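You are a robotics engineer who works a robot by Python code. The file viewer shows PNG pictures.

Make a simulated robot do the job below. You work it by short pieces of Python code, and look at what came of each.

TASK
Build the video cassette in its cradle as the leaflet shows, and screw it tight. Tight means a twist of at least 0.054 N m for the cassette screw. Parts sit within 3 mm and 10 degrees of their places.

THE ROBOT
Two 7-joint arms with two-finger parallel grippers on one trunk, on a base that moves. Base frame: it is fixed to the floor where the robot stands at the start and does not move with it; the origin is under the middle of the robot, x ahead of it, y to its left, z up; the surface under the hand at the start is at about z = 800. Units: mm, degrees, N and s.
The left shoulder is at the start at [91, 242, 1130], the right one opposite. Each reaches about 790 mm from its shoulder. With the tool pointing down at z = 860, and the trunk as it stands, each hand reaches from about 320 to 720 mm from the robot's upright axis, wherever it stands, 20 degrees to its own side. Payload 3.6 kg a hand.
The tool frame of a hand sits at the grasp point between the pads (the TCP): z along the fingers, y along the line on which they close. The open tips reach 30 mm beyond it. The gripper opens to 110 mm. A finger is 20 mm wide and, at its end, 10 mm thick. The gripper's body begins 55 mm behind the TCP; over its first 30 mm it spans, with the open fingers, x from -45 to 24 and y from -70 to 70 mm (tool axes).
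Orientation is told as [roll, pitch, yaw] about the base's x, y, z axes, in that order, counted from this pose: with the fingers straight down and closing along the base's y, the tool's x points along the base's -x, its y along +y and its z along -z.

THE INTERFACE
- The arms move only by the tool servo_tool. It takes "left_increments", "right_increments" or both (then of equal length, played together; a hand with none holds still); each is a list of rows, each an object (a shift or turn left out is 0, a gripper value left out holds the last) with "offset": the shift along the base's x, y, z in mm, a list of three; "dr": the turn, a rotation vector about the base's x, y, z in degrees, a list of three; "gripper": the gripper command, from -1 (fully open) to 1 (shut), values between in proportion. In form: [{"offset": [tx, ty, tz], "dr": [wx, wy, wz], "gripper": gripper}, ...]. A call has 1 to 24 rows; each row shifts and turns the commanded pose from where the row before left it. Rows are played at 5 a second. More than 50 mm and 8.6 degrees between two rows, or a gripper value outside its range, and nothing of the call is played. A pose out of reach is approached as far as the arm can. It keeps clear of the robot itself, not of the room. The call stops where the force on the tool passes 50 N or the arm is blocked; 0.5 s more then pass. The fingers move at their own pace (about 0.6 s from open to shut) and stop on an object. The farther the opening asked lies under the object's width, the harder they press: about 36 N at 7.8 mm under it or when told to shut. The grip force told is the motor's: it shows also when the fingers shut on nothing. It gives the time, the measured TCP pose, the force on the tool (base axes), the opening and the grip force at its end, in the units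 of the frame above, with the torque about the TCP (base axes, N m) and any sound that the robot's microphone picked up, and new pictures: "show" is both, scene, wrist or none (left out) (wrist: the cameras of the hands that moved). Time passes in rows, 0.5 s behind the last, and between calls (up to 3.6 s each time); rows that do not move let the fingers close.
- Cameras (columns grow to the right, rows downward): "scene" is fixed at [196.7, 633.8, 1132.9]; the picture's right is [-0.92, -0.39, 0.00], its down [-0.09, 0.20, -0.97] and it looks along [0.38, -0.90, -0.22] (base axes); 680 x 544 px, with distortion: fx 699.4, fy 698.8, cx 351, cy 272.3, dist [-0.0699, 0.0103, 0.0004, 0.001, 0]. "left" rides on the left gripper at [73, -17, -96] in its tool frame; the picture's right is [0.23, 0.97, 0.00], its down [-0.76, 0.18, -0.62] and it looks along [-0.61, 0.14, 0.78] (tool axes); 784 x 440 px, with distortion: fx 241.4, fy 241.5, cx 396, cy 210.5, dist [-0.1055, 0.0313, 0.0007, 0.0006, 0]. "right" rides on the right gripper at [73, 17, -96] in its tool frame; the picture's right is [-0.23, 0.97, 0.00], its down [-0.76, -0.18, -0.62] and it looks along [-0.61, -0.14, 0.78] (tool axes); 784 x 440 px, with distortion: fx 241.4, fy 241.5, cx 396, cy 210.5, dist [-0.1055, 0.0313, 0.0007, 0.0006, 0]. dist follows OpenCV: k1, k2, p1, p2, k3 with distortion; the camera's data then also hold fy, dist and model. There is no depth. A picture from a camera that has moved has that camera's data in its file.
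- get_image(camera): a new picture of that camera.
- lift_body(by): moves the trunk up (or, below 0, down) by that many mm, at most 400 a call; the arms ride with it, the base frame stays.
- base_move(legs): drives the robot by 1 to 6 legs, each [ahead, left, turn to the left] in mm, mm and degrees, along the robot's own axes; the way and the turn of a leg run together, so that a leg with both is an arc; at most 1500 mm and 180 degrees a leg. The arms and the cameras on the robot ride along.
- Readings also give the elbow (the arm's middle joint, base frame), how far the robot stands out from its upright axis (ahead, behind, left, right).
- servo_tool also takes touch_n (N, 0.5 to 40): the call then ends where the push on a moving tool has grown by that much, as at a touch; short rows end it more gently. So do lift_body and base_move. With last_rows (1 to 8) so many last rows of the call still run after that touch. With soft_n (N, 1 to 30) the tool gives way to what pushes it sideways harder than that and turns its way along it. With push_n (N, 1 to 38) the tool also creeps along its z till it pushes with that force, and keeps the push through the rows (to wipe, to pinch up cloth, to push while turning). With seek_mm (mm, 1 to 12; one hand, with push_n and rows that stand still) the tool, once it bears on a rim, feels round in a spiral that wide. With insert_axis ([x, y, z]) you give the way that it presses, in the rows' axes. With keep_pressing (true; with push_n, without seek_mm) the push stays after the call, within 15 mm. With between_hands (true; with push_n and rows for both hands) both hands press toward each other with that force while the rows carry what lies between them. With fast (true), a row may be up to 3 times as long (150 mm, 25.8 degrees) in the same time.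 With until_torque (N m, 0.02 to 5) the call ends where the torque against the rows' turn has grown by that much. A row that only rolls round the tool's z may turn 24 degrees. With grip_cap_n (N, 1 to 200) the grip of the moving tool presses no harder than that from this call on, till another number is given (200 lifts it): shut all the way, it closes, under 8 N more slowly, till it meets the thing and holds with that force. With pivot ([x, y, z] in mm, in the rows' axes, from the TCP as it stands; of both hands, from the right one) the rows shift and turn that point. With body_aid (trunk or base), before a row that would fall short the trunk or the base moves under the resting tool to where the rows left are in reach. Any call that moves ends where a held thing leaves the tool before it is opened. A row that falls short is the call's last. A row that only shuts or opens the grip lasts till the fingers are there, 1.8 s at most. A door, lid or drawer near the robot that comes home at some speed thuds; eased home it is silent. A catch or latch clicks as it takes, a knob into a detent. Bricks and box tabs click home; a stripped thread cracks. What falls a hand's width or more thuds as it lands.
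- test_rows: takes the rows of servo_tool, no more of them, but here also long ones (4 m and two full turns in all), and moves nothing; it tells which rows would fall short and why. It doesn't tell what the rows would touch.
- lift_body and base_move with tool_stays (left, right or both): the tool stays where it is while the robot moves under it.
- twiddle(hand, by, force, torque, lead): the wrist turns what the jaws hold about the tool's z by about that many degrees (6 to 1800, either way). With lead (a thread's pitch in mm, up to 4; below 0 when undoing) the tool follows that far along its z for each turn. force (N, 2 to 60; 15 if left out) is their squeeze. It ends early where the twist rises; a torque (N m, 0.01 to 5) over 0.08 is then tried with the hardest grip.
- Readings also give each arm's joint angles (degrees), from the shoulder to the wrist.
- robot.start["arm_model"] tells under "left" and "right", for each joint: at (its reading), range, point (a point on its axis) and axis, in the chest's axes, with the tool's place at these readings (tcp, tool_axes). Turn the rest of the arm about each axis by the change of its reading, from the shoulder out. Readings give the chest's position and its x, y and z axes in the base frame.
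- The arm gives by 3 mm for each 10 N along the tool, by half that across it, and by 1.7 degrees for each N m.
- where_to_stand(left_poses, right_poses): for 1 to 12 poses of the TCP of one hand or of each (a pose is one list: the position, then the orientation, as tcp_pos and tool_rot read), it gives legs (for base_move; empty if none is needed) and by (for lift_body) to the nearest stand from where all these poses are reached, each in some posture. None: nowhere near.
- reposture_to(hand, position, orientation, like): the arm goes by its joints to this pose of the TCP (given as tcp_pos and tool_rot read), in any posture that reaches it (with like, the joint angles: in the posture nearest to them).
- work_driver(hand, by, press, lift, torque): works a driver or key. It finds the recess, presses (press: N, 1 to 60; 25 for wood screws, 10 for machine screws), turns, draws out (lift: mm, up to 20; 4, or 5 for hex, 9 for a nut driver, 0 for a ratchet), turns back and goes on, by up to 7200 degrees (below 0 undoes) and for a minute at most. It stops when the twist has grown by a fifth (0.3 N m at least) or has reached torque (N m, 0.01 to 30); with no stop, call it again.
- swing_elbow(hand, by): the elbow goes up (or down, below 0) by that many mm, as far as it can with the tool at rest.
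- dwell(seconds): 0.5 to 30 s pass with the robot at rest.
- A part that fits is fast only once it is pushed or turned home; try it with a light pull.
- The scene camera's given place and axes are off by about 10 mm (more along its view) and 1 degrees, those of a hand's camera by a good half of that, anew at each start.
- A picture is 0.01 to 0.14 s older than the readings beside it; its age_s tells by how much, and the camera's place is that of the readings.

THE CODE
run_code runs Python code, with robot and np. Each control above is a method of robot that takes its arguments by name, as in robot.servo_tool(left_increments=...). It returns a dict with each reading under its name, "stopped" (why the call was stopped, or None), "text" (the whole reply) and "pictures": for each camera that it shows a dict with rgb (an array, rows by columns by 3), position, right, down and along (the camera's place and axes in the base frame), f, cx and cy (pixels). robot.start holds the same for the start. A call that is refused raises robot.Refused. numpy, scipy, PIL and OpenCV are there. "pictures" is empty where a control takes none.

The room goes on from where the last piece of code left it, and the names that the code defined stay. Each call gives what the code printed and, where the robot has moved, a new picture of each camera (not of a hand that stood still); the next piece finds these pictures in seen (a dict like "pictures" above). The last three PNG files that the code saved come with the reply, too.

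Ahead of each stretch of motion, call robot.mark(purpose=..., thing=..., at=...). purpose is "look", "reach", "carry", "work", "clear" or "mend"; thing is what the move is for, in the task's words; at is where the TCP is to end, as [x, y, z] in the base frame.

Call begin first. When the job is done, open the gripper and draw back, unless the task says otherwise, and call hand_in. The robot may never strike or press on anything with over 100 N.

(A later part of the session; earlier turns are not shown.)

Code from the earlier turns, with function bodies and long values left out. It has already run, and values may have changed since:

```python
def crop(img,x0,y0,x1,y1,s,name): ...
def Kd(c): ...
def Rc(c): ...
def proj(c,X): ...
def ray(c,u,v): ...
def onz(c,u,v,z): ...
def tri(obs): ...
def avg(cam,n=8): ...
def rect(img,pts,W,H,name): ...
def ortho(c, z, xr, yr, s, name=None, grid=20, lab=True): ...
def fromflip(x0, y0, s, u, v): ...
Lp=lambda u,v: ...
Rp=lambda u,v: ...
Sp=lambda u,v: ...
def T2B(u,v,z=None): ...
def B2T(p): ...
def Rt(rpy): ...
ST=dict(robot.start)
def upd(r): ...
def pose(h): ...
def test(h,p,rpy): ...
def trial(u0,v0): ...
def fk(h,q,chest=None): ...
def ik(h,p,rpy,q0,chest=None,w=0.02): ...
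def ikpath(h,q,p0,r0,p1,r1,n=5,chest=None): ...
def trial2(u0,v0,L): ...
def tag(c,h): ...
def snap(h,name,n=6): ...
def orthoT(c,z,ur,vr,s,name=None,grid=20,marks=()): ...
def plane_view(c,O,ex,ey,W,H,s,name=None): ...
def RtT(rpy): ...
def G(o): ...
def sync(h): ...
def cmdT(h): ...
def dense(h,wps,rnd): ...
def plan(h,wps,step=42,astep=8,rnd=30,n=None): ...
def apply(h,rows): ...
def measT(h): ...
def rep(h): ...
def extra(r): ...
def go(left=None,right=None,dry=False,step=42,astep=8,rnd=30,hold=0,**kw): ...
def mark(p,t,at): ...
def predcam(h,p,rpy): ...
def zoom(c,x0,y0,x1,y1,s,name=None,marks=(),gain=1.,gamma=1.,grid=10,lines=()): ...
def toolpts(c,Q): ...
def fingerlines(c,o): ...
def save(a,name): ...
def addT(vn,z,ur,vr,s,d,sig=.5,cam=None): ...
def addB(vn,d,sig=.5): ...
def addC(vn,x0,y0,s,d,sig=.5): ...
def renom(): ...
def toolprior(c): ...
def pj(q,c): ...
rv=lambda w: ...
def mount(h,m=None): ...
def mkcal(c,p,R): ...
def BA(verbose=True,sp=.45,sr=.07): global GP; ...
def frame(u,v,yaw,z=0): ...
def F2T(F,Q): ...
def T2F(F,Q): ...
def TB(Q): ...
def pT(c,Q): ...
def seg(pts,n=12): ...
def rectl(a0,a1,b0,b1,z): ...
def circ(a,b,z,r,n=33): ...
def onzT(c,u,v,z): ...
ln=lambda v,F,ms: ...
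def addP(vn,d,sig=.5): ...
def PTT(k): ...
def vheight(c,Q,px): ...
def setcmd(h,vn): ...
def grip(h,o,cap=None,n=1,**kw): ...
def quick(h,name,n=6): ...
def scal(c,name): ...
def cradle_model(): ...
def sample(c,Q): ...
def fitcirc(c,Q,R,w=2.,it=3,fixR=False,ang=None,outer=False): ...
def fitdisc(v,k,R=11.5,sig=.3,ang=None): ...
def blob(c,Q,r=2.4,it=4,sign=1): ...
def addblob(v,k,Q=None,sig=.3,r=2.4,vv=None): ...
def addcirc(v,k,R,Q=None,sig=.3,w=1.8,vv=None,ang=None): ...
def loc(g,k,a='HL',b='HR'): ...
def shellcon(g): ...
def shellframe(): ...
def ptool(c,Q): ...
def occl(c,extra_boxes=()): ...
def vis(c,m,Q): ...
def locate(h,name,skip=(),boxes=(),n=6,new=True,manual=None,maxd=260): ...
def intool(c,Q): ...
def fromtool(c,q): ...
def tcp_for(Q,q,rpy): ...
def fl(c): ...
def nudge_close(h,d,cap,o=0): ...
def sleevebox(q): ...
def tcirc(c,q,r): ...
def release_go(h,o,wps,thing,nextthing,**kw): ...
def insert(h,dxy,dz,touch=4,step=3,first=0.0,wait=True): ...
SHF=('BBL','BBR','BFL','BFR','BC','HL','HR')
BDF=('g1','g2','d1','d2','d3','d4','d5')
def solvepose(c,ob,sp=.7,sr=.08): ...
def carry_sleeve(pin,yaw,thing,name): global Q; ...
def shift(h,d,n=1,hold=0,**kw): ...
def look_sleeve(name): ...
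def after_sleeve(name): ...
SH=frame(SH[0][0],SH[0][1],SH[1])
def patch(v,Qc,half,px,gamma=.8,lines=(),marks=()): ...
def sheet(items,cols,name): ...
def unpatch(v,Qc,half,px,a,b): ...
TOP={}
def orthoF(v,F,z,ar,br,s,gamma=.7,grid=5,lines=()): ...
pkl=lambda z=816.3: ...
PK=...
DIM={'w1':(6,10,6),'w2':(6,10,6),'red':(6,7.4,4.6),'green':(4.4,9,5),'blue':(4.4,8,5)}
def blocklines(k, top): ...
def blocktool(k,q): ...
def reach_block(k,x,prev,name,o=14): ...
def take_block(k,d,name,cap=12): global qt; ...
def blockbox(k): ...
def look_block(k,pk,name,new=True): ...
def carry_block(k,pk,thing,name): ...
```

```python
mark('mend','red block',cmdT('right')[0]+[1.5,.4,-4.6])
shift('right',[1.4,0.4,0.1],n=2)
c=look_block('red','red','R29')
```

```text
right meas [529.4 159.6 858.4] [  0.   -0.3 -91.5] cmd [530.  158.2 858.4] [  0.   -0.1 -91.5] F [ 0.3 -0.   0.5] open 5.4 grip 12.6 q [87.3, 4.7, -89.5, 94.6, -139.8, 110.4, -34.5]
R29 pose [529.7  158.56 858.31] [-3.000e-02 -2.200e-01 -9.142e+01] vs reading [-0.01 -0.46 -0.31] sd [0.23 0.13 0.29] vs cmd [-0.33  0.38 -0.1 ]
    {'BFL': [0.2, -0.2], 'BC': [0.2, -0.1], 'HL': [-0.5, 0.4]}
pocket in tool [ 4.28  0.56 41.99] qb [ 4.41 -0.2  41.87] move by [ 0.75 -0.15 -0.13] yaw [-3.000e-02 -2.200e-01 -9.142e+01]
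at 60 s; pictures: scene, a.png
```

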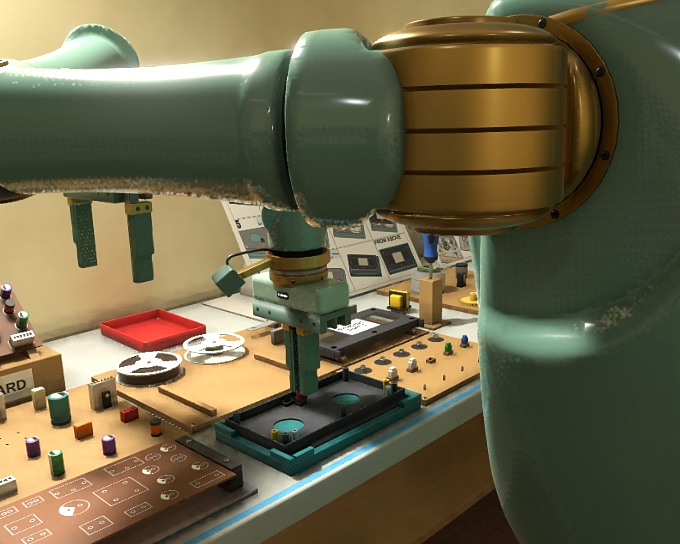

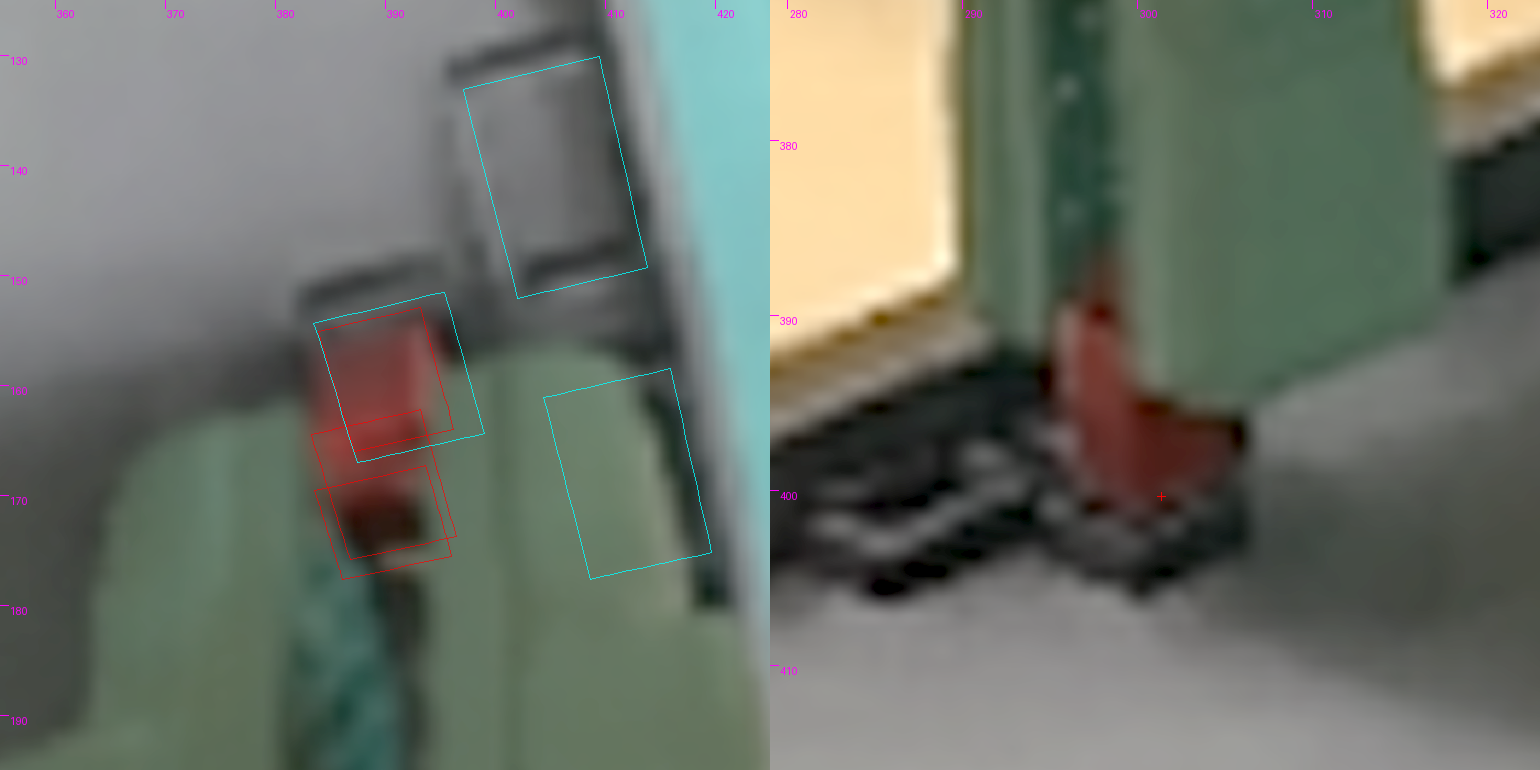

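```python
mark('carry','red block',cmdT('right')[0]+[.7,0,-4.6])
insert('right',(0.7,0.0),4.7,touch=5,first=.3,step=1.5)
c=look_block('red','red','R30')
```

```text
>> right joints allow a turn about the tool's z of: [220.0, -150.0]
right meas [530.4 159.9 854.7] [ -0.1  -0.2 -91.4] cmd [530.4 158.6 853.6] [ -0.   -0.2 -91.4] F [-1.6 -1.2  0. ] open 5.4 grip 12.8 q [86.8, 4.6, -89.8, 94.1, -139.9, 109.8, -34.6]
R30 pose [530.45 158.29 853.56] [ -0.11  -0.14 -91.36] vs reading [ 0.02 -0.52 -0.68] sd [0.23 0.13 0.29] vs cmd [ 0.04 -0.27 -0.05]
    {'BFL': [0.2, -0.1], 'BC': [0.1, -0.2], 'HL': [-0.7, 0.3]}
pocket in tool [ 4.47 -0.14 37.25] qb [ 4.41 -0.2  41.87] move by [0.07 0.07 4.62] yaw [ -0.11  -0.14 -91.36]
at 61 s; pictures: scene, right, a.png
```

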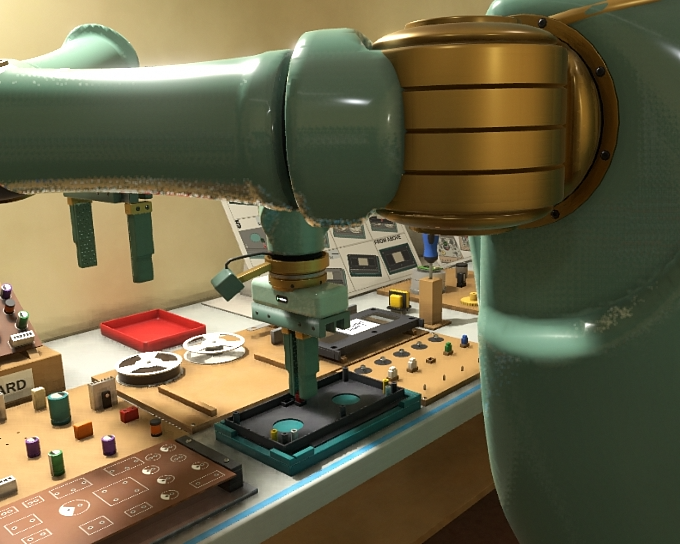

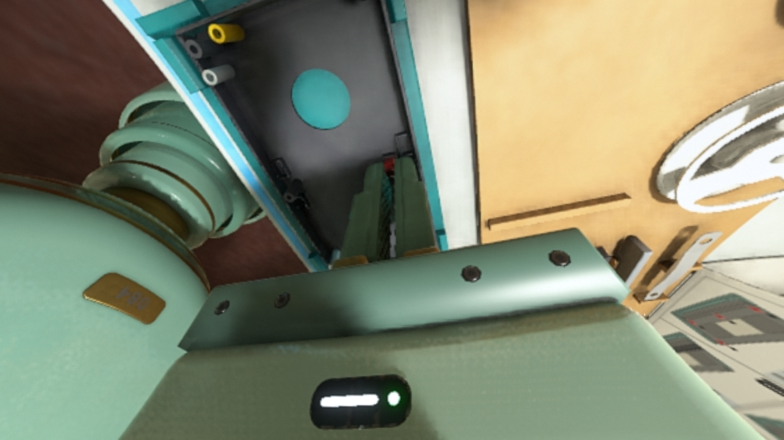

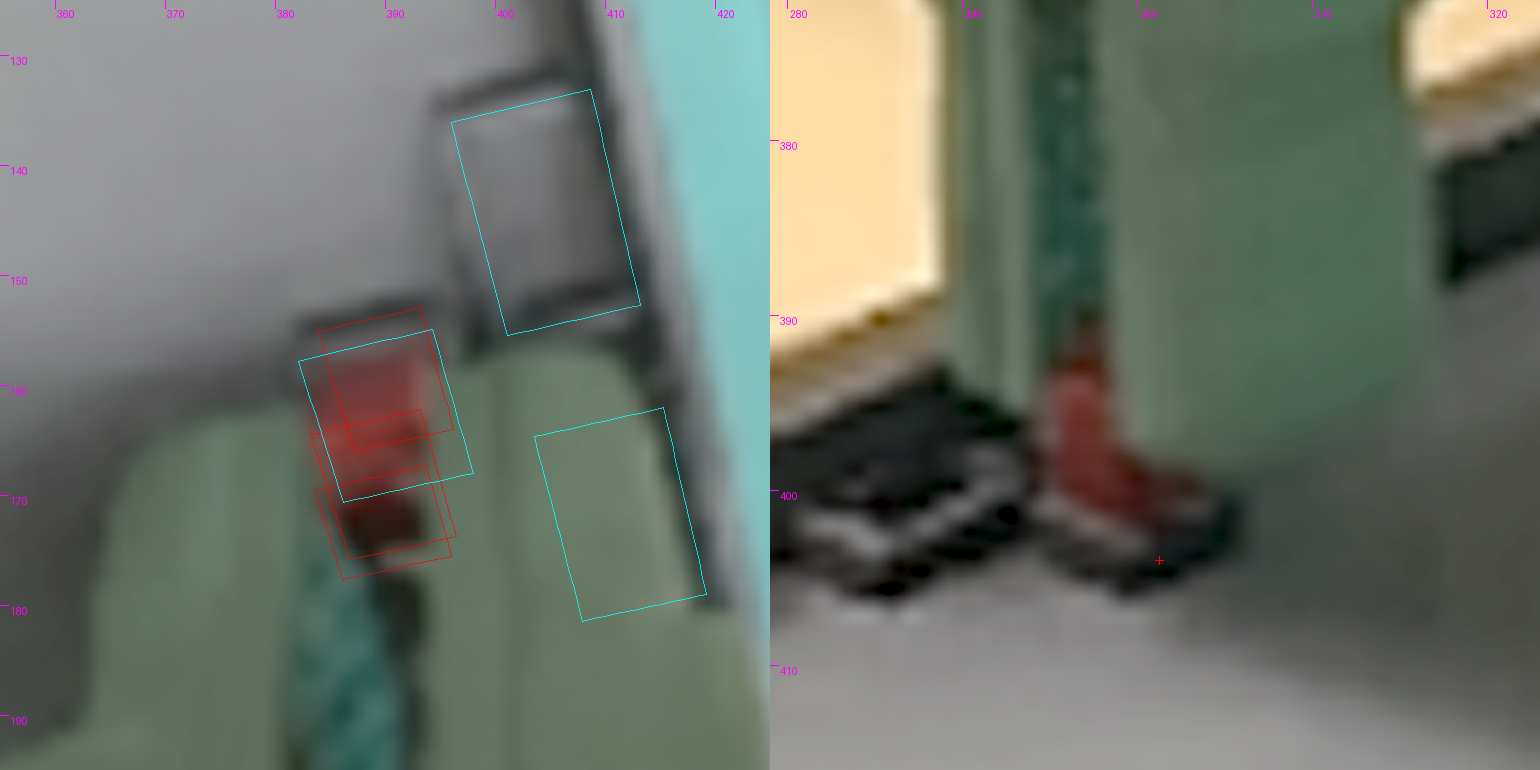

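```python
DIM['w1']=DIM['w2']=(6,11,7)
c=reach_block('w1',6,'red block','R31')
```

```text
>> right joints allow a turn about the tool's z of: [220.0, -150.0]
  >> right joints allow a turn about the tool's z of: [220.0, -160.0]
right meas [505.9  22.9 846.7] [ -0.3   0.  -90.8] cmd [504.7  22.3 847.9] [  0.   0. -91.] F [0.1 0.7 0.1] open 16.9 grip 0.1 q [85.3, 30.6, -90.9, 118.5, -140.7, 107.5, -35.2]
R31 pose [505.34  21.36 846.34] [ -0.2    0.1  -90.83] vs reading [-0.18 -0.39 -0.05] sd [0.14 0.3  0.41] vs cmd [ 0.67 -0.94 -1.56]
    {'d1': [-0.0, 0.2], 'd2': [-0.0, -0.1], 'd3': [0.1, -0.0]}
w1 in tool [ 6.89 -0.58 24.15]
at 64 s; pictures: scene, right, a.png
```

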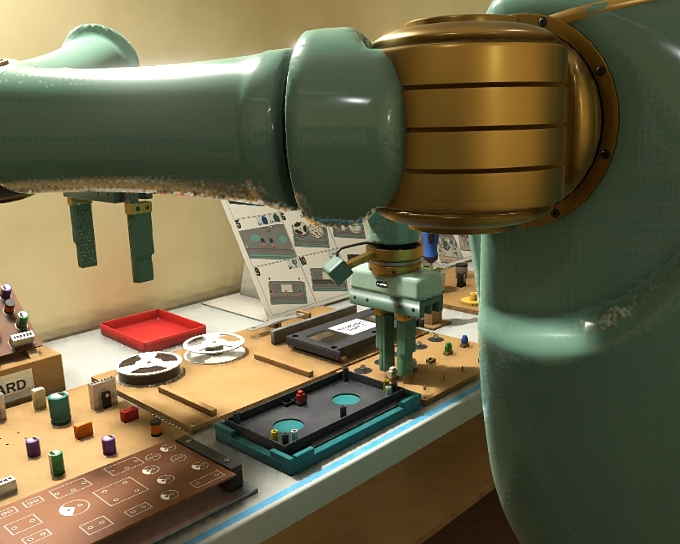

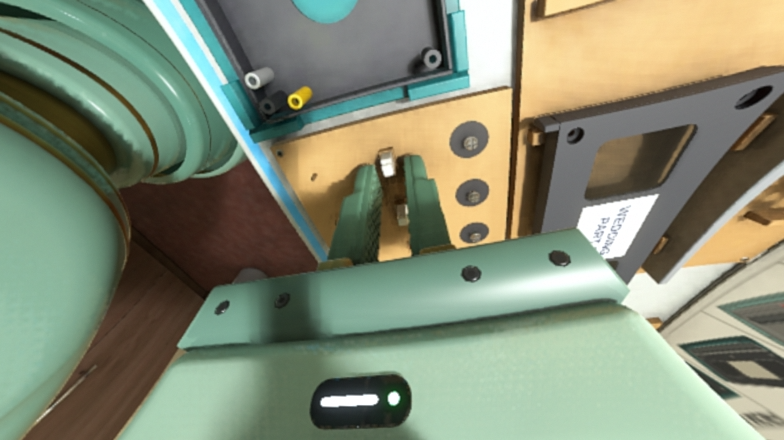

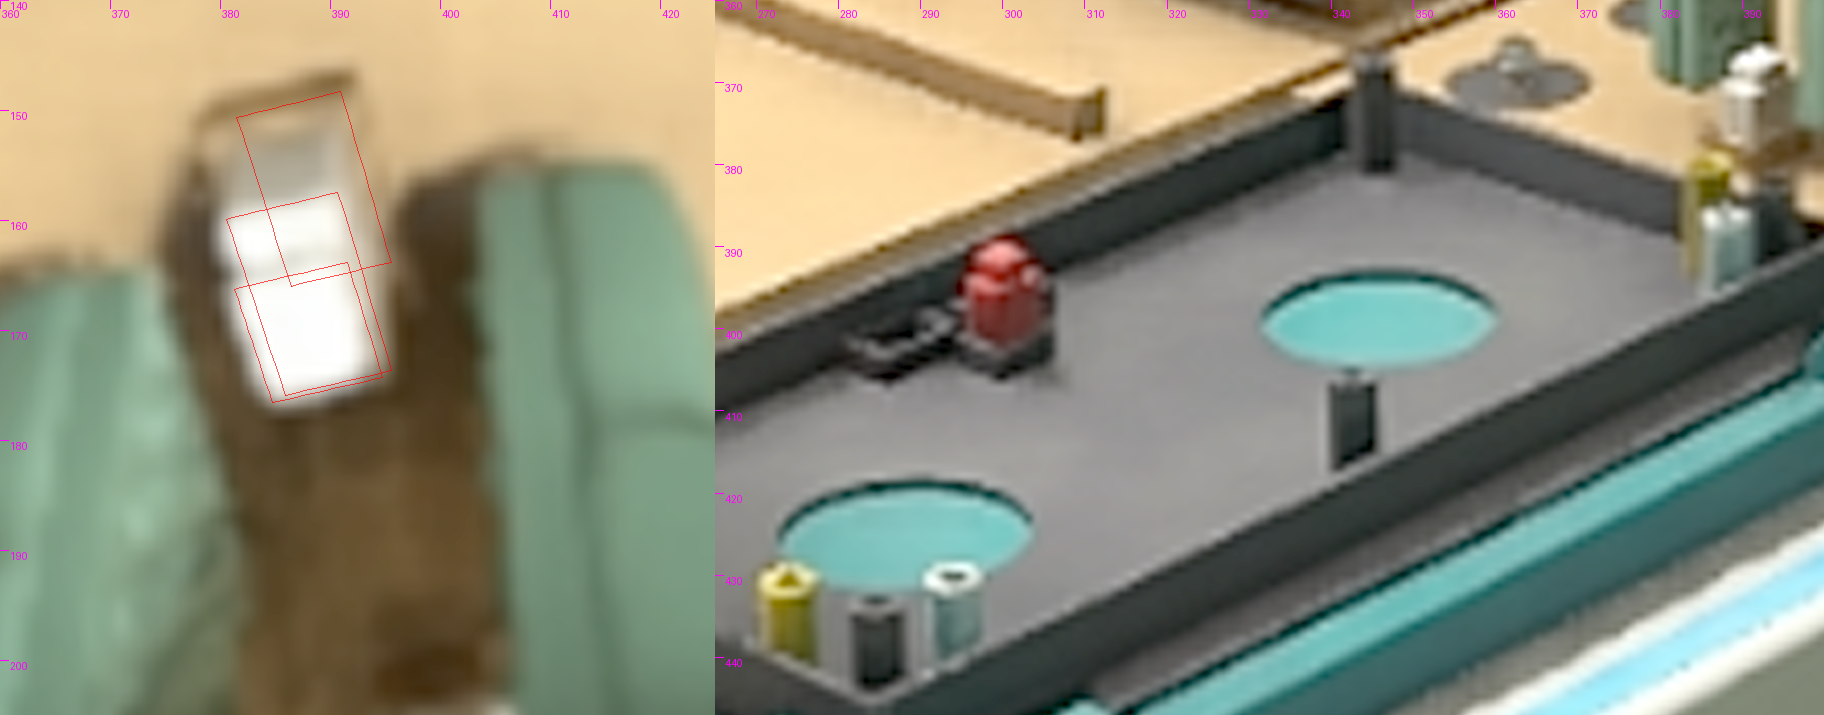

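```python
TOP['w1']=TOP['w1']+[-.3,0,0]
def carry_block(k,pk,thing,name):
    p,r_=cmdT('right'); Qp=F2T(SH,PK[pk][:2]+(816.3,)); tg=tcp_for(Qp+[0.2,0.7,3.5],qt+[0,0,16.3],(0,0,-91)); print(tg)
    mark('carry',thing,tg-[0,0,8])
    go(right=[((p[0],p[1],p[2]+8),),((p[0],p[1],885),(0,0,r_[2])),((tg[0],tg[1],885),(0,0,-91)),(tg,)],step=30,rnd=10,hold=1)
    return look_block(k,pk,name)
c=take_block('w1',[-0.7,0.3,1.0],'R32',cap=15)
if 4<ST['right_opening']<7.5: c=carry_block('w1','wR','white lock','R33')
```

```text
>> right joints allow a turn about the tool's z of: [220.0, -160.0]
right meas [504.8  22.  848.4] [  0.    0.3 -91. ] cmd [504.6  21.7 847.3] [ -0.2   0.1 -90.8] F [ 0.  -2.3  2.3] open 5.5 grip 15.4 q [85.5, 30.6, -90.7, 118.8, -140.6, 107.6, -35.0]
R32 pose [504.85  21.82 848.86] [ 2.000e-02  2.700e-01 -9.088e+01] vs reading [ 0.33  0.9  -0.34] sd [0.14 0.29 0.38] vs cmd [0.21 0.16 1.52]
    {'d1': [-0.1, -0.0], 'd2': [-0.0, -0.1], 'd3': [0.2, -0.1]}
w1 in tool [ 6.34 -0.48 26.69]
[541.95854995 147.22036196 862.78743045]
  >> right joints allow a turn about the tool's z of: [220.0, -150.0]
right meas [541.  150.5 864. ] [  0.4   0.  -90.9] cmd [542.  147.2 862.8] [  0.   0. -91.] F [0.5 0.2 0. ] open 5.5 grip 15.8 q [88.9, 6.1, -89.9, 94.4, -138.0, 109.1, -36.0]
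R33 pose [541.72 149.69 863.3 ] [ 4.100e-01 -5.000e-02 -9.084e+01] vs reading [ 0.22 -0.81 -0.96] sd [0.26 0.16 0.31] vs cmd [-0.24  2.47  0.51]
    {'BFL': [0.3, 0.0], 'BC': [0.1, -0.3], 'HL': [-1.0, 0.3]}
pocket in tool [ 3.22 -0.44 46.99] qb [ 6.34 -0.2  42.99] move by [-0.26 -3.12 -4.  ] yaw [ 4.100e-01 -5.000e-02 -9.084e+01]
at 68 s; pictures: scene, right, a.png
```

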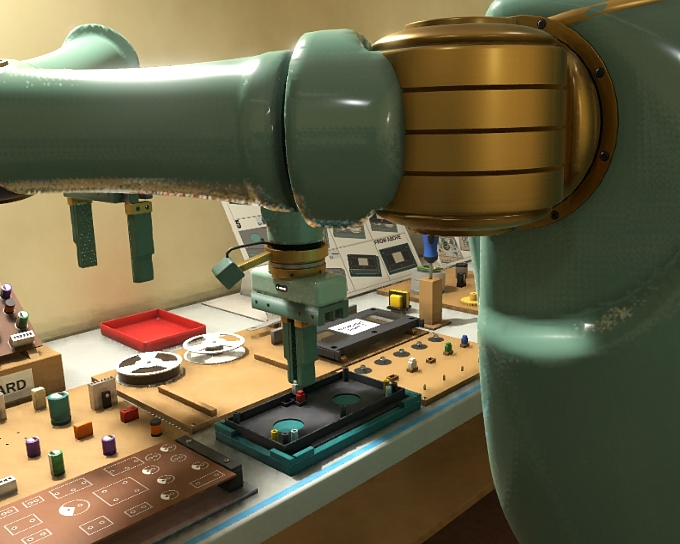

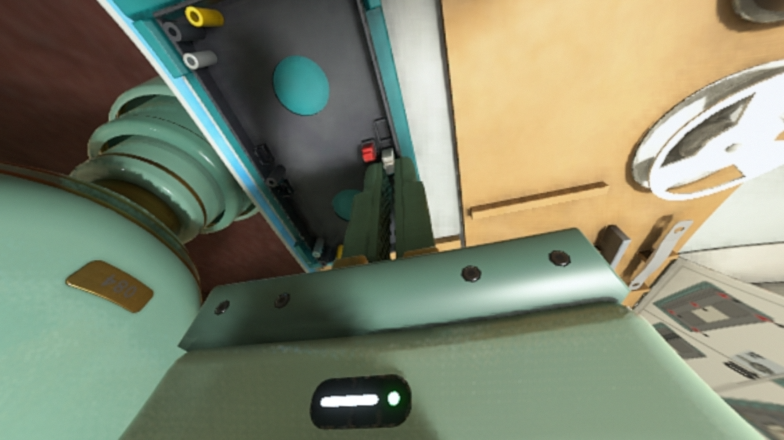

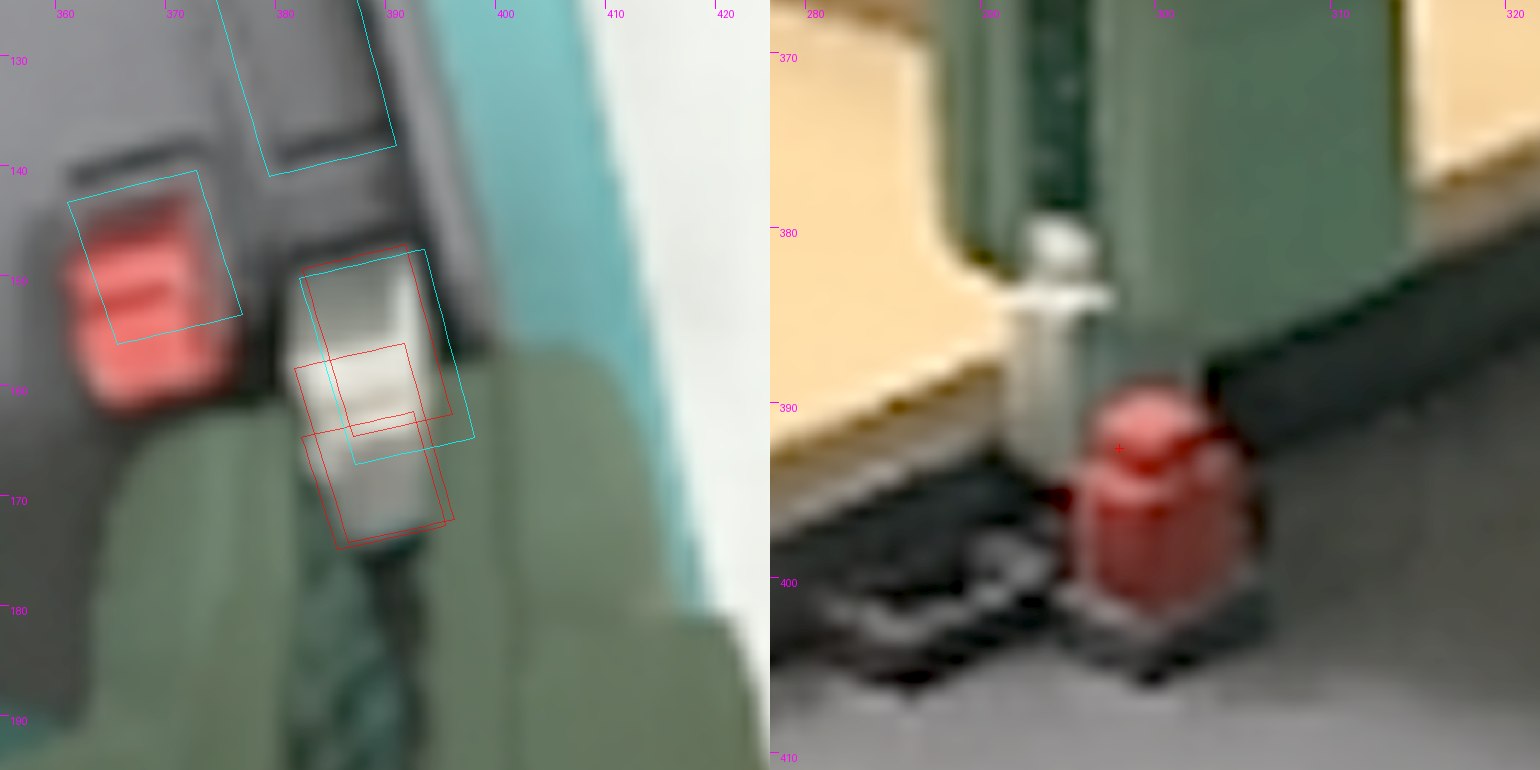

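```python
shift('right',[-0.1,-2.6,-3.1],n=2)
c=look_block('w1','wR','R34')
```

```text
right meas [540.8 147.  861.1] [  0.4   0.1 -90.9] cmd [541.6 147.1 860.2] [  0.4  -0.  -90.8] F [ 0.6 -0.2 -0.2] open 5.5 grip 15.6 q [88.6, 6.8, -90.1, 95.0, -138.2, 108.9, -35.8]
R34 pose [541.21 145.65 860.17] [ 4.200e-01 -5.000e-02 -9.088e+01] vs reading [-0.3  -0.86 -0.41] sd [0.24 0.15 0.29] vs cmd [-0.42 -1.44 -0.03]
    {'BFL': [0.2, -0.1], 'BC': [0.1, 0.0], 'HL': [-0.8, 0.2]}
pocket in tool [7.260e+00 3.000e-02 4.386e+01] qb [ 6.34 -0.2  42.99] move by [ 0.25  0.92 -0.87] yaw [ 4.200e-01 -5.000e-02 -9.088e+01]
at 68 s; pictures: scene, right, a.png
```

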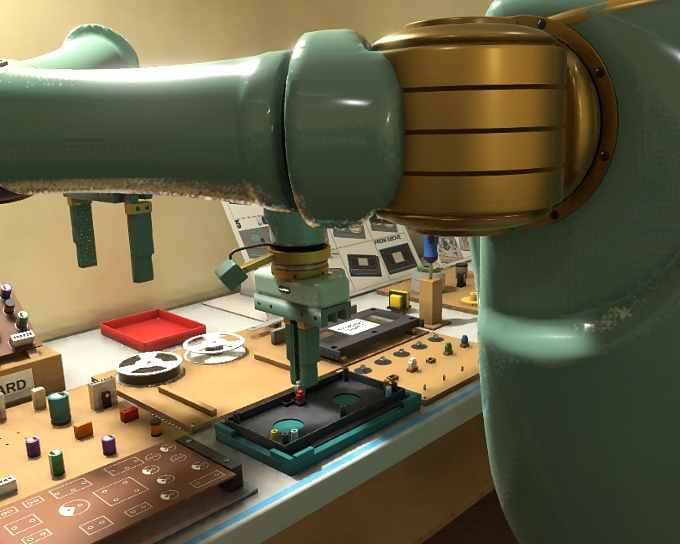

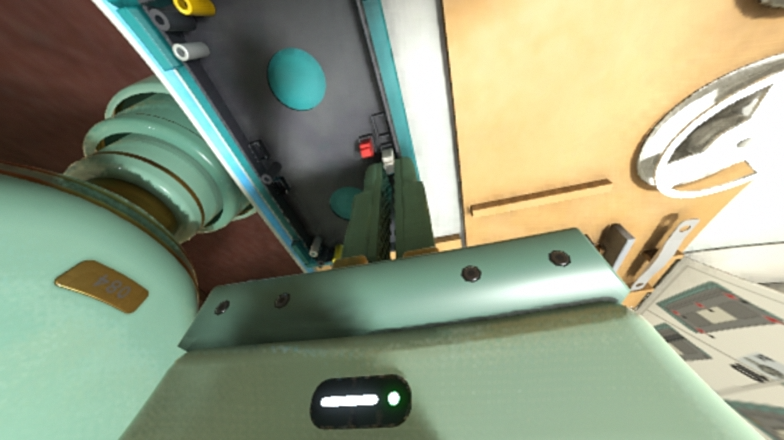

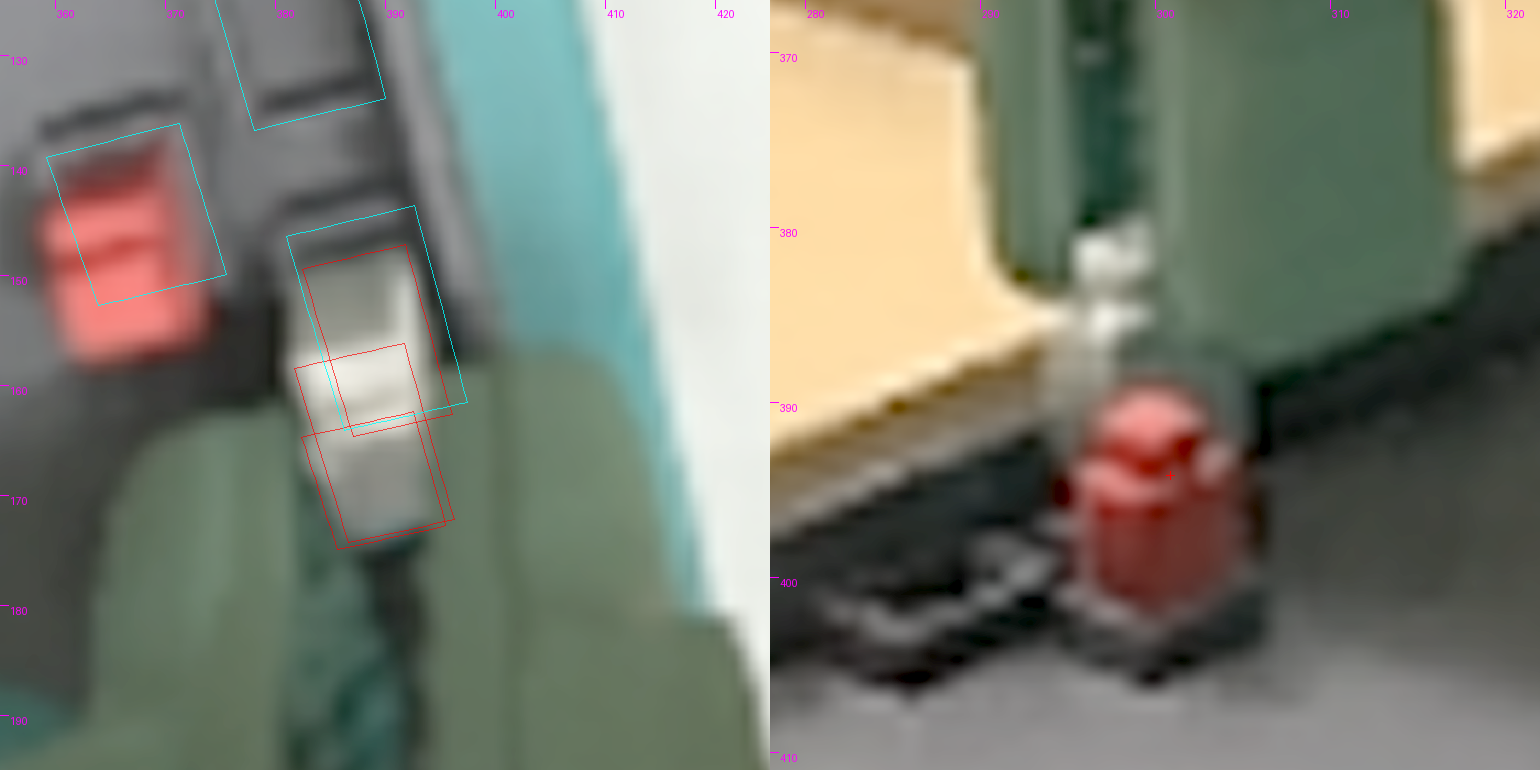

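```python
insert('right',(0.2,0.7),5.4,touch=5,first=.2,step=1.5)
c=look_block('w1','wR','R35')
```

```text
>> right joints allow a turn about the tool's z of: [220.0, -150.0]
right meas [540.7 146.5 854.6] [  0.4   0.1 -90.9] cmd [541.4 146.3 854.8] [  0.4  -0.1 -90.9] F [ 0.5 -0.3  0.6] open 5.5 grip 15.2 q [88.0, 6.9, -90.4, 94.8, -138.5, 108.2, -35.7]
R35 pose [540.83 145.67 854.09] [ 4.200e-01  4.000e-02 -9.082e+01] vs reading [ 0.32 -0.52 -0.67] sd [0.23 0.14 0.27] vs cmd [-0.57 -0.68 -0.67]
    {'BFL': [0.2, -0.1], 'BC': [0.2, -0.0], 'HL': [-0.6, -0.0]}
pocket in tool [ 7.18  0.46 37.8 ] qb [ 6.34 -0.2  42.99] move by [0.63 0.83 5.19] yaw [ 4.200e-01  4.000e-02 -9.082e+01]
at 70 s; pictures: scene, right, a.png
```

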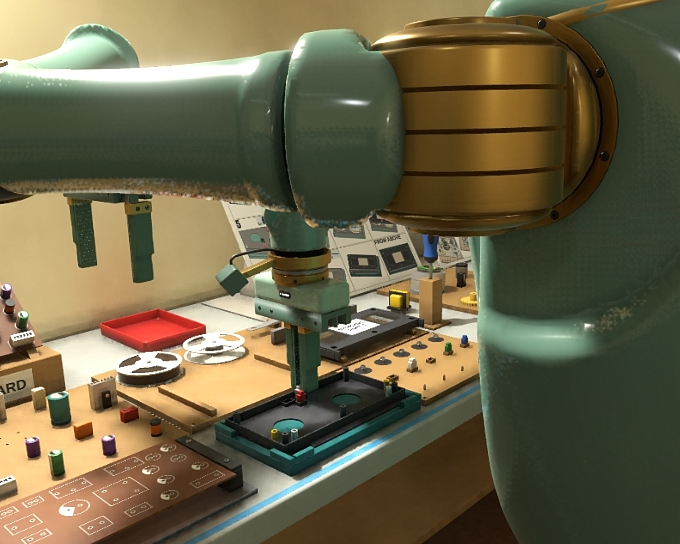

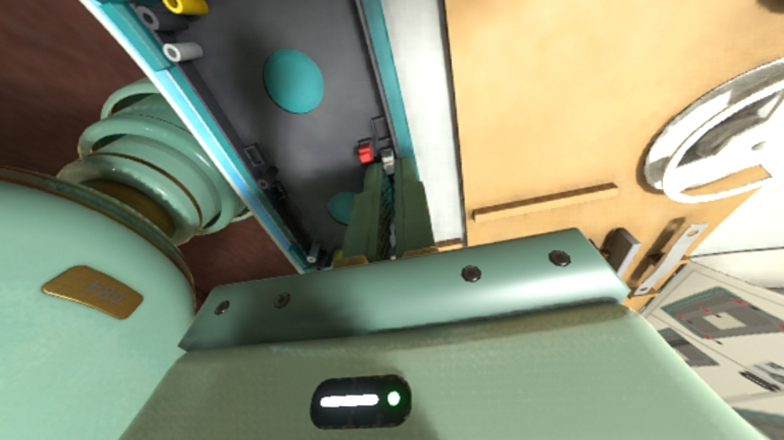

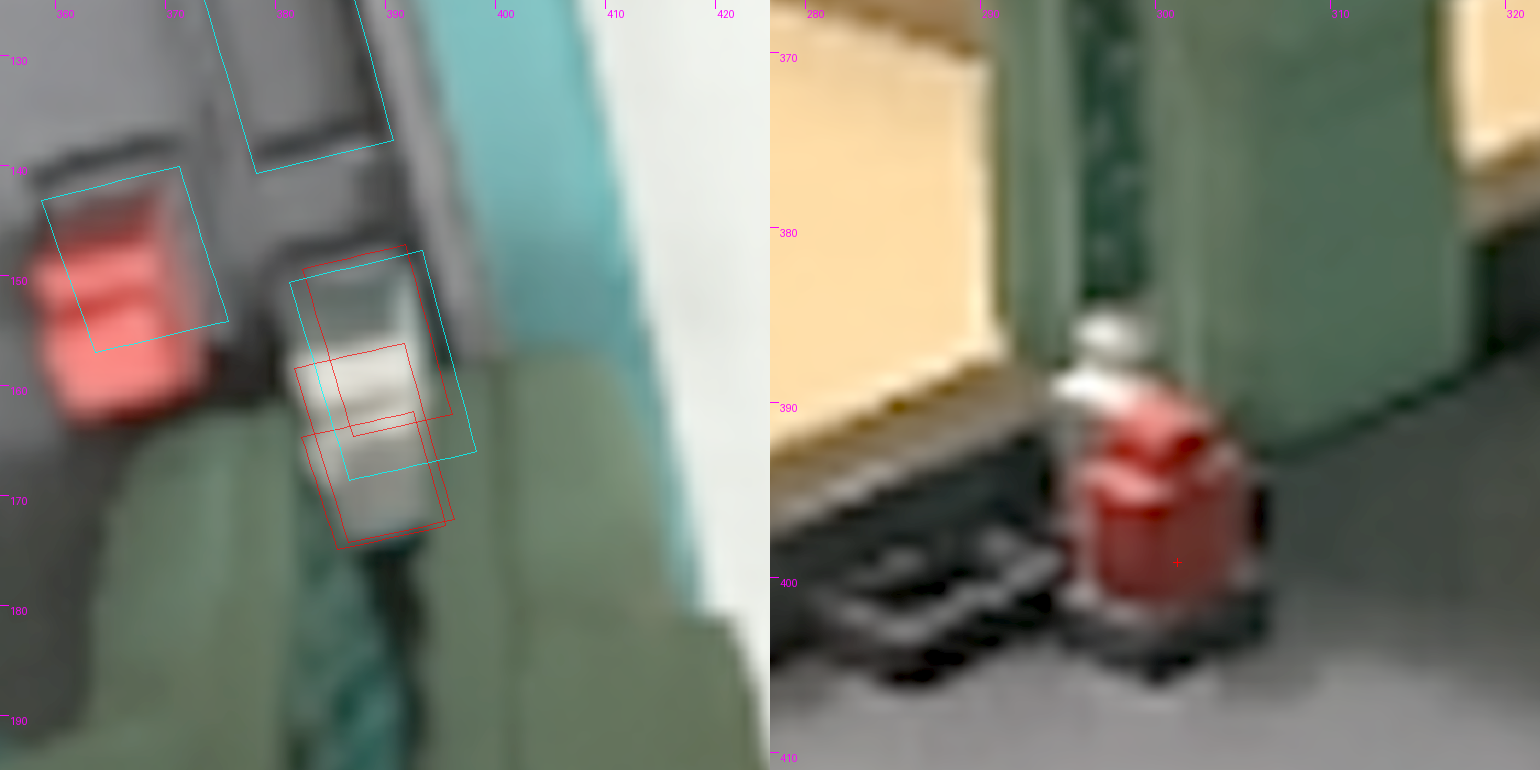

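```python
def reach_block(k,x,prev,name,o=13):
    p,r_=cmdT('right'); tg=tcp_for(TOP[k],[x,0,25.7],(0,0,-91))
    release_go('right',o,[((p[0],p[1],880),),((tg[0],tg[1],880),(0,0,-91),15),(tg,)],prev,{'w1':'white lock','w2':'white lock'}.get(k,k+' block'),rnd=14,hold=1,step=36)
    c=locate('right',name,skip=SHF); print(k,'in tool',intool(c,TOP[k]).round(2))
    a=zoom(c,360,140,425,205,9,None,gamma=.7,lines=[pT(c,l) for l in blocklines(k,TOP[k])])
    S=scal(avg('scene',6),'S9'); b=zoom(S,265,372,375,447,585/75,None,gamma=.6); save(np.hstack([a,b[:585]]),'a.png'); return c
c=reach_block('w2',-6.3,'white lock','R36')
```

```text
>> right joints allow a turn about the tool's z of: [220.0, -150.0]
  >> right joints allow a turn about the tool's z of: [230.0, -150.0]
right meas [505.7  -4.6 848.3] [ -0.3  -0.4 -91.1] cmd [504.2  -5.4 847.9] [  0.   0. -91.] F [ 0.4 -0.6 -0.6] open 15.1 grip 0.1 q [85.1, 35.2, -90.4, 120.9, -140.7, 107.7, -37.4]
R36 pose [504.9   -4.22 847.7 ] [ -0.26  -0.26 -91.05] vs reading [-0.71  0.58 -0.41] sd [0.12 0.23 0.36] vs cmd [ 0.75  1.23 -0.2 ]
    {'d1': [0.0, 0.1], 'd2': [-0.2, -0.2], 'd3': [0.0, -0.0]}
w2 in tool [-7.43 -0.6  25.54]
at 73 s; pictures: scene, right, a.png
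```

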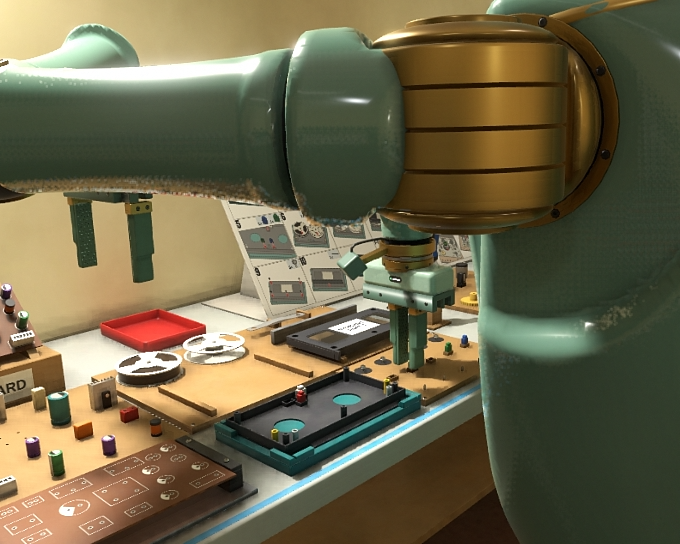

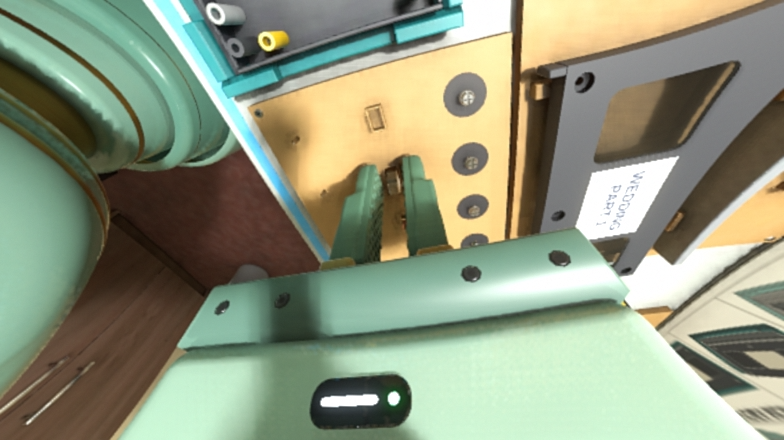

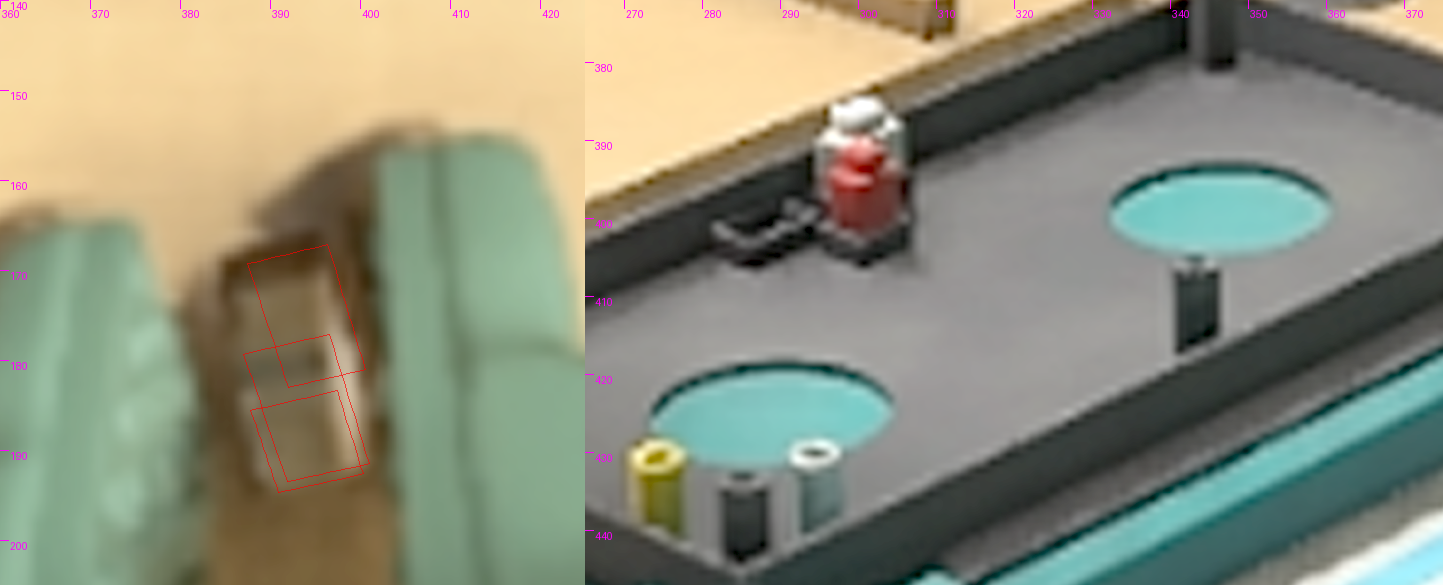

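```python
TOP['w2']=TOP['w2']+[-.2,0,0]
c=take_block('w2',[-0.6,-0.8,0],'R37',cap=15)
if 4<ST['right_opening']<7.5: c=carry_block('w2','wL','white lock','R38')
```

```text
>> right joints allow a turn about the tool's z of: [230.0, -150.0]
right meas [505.   -3.4 847.5] [ -0.5  -0.3 -91.1] cmd [504.3  -5.  847.7] [ -0.3  -0.3 -91. ] F [-0.9  0.8  1.7] open 5.2 grip 15.0 q [85.2, 35.3, -90.3, 120.9, -140.4, 107.8, -37.5]
R37 pose [504.63  -4.88 848.43] [ -0.5   -0.25 -91.07] vs reading [ 0.01  0.13 -0.12] sd [0.12 0.23 0.37] vs cmd [0.34 0.13 0.73]
    {'d1': [-0.0, 0.1], 'd2': [-0.1, -0.2], 'd3': [0.1, 0.0]}
w2 in tool [-6.76 -0.43 26.26]
[542.52569697 179.51750602 862.36260541]
  >> right joints allow a turn about the tool's z of: [220.0, -150.0]
right meas [543.6 179.2 862.7] [  0.    0.1 -91.1] cmd [542.5 179.5 862.4] [  0.   0. -91.] F [-0.2 -0.8 -0.1] open 5.3 grip 15.8 q [88.5, 0.8, -89.7, 87.9, -137.9, 108.9, -36.7]
R38 pose [544.01 179.2  862.17] [ 1.000e-02  1.700e-01 -9.107e+01] vs reading [ 0.33  0.29 -0.46] sd [0.19 0.12 0.3 ] vs cmd [ 1.49 -0.32 -0.19]
    {'BBL': [-0.2, -0.3], 'BFL': [0.4, -0.1], 'BC': [0.4, 0.0], 'HL': [-0.5, 0.3]}
pocket in tool [-7.31 -1.88 45.85] qb [-6.76 -0.2  42.56] move by [-1.68 -0.51 -3.29] yaw [ 1.000e-02  1.700e-01 -9.107e+01]
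at 77 s; pictures: scene, right, a.png
```

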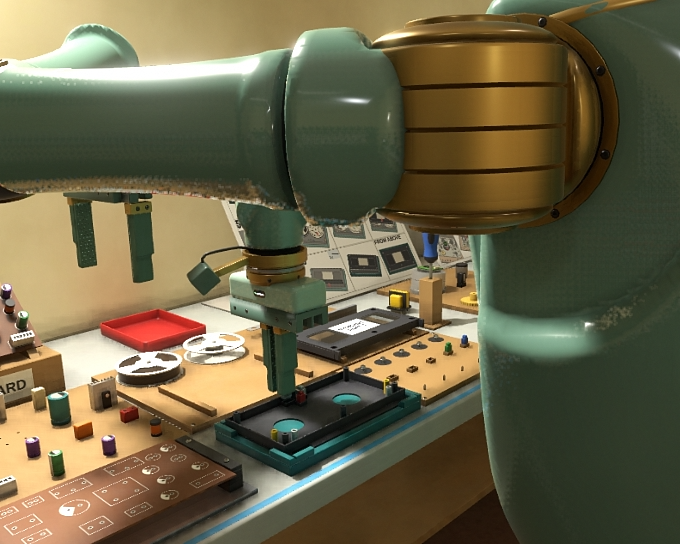

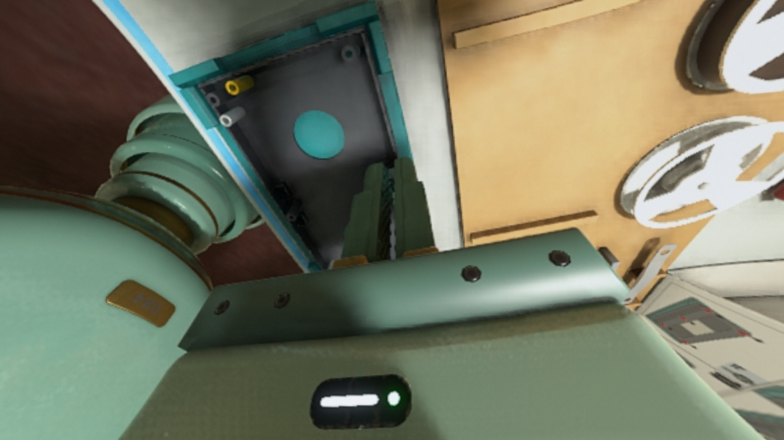

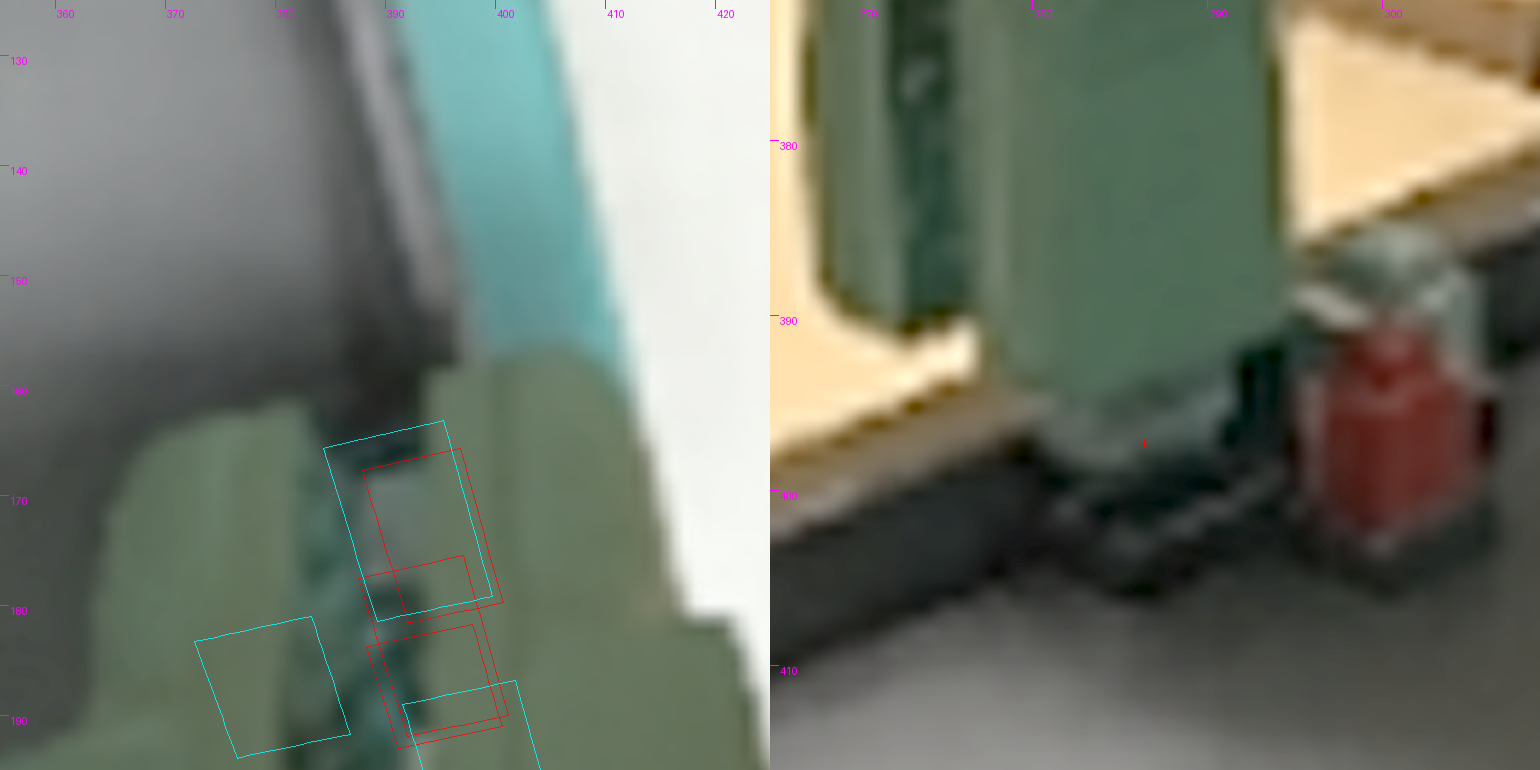

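```python
qt[1]=-.35
shift('right',[-1.2,-0.3,-2.4],n=2)
c=look_block('w2','wL','R39')
```

```text
right meas [542.2 180.1 858.9] [  0.    0.1 -91.1] cmd [542.8 178.9 859.8] [  0.    0.2 -91.1] F [-0.7 -0.1  0.5] open 5.3 grip 15.5 q [88.2, 0.8, -89.9, 88.2, -138.1, 108.6, -36.3]
R39 pose [542.66 179.11 859.34] [-2.000e-02  1.100e-01 -9.108e+01] vs reading [ 0.06 -0.86 -0.42] sd [0.18 0.11 0.29] vs cmd [-0.16  0.21 -0.42]
    {'BBL': [-0.2, -0.2], 'BFL': [0.3, 0.1], 'BC': [0.3, -0.2], 'HL': [-0.3, 0.5]}
pocket in tool [-7.14 -0.5  43.03] qb [-6.76 -0.35 42.56] move by [-0.15 -0.38 -0.47] yaw [-2.000e-02  1.100e-01 -9.108e+01]
at 78 s; pictures: scene, a.png
```

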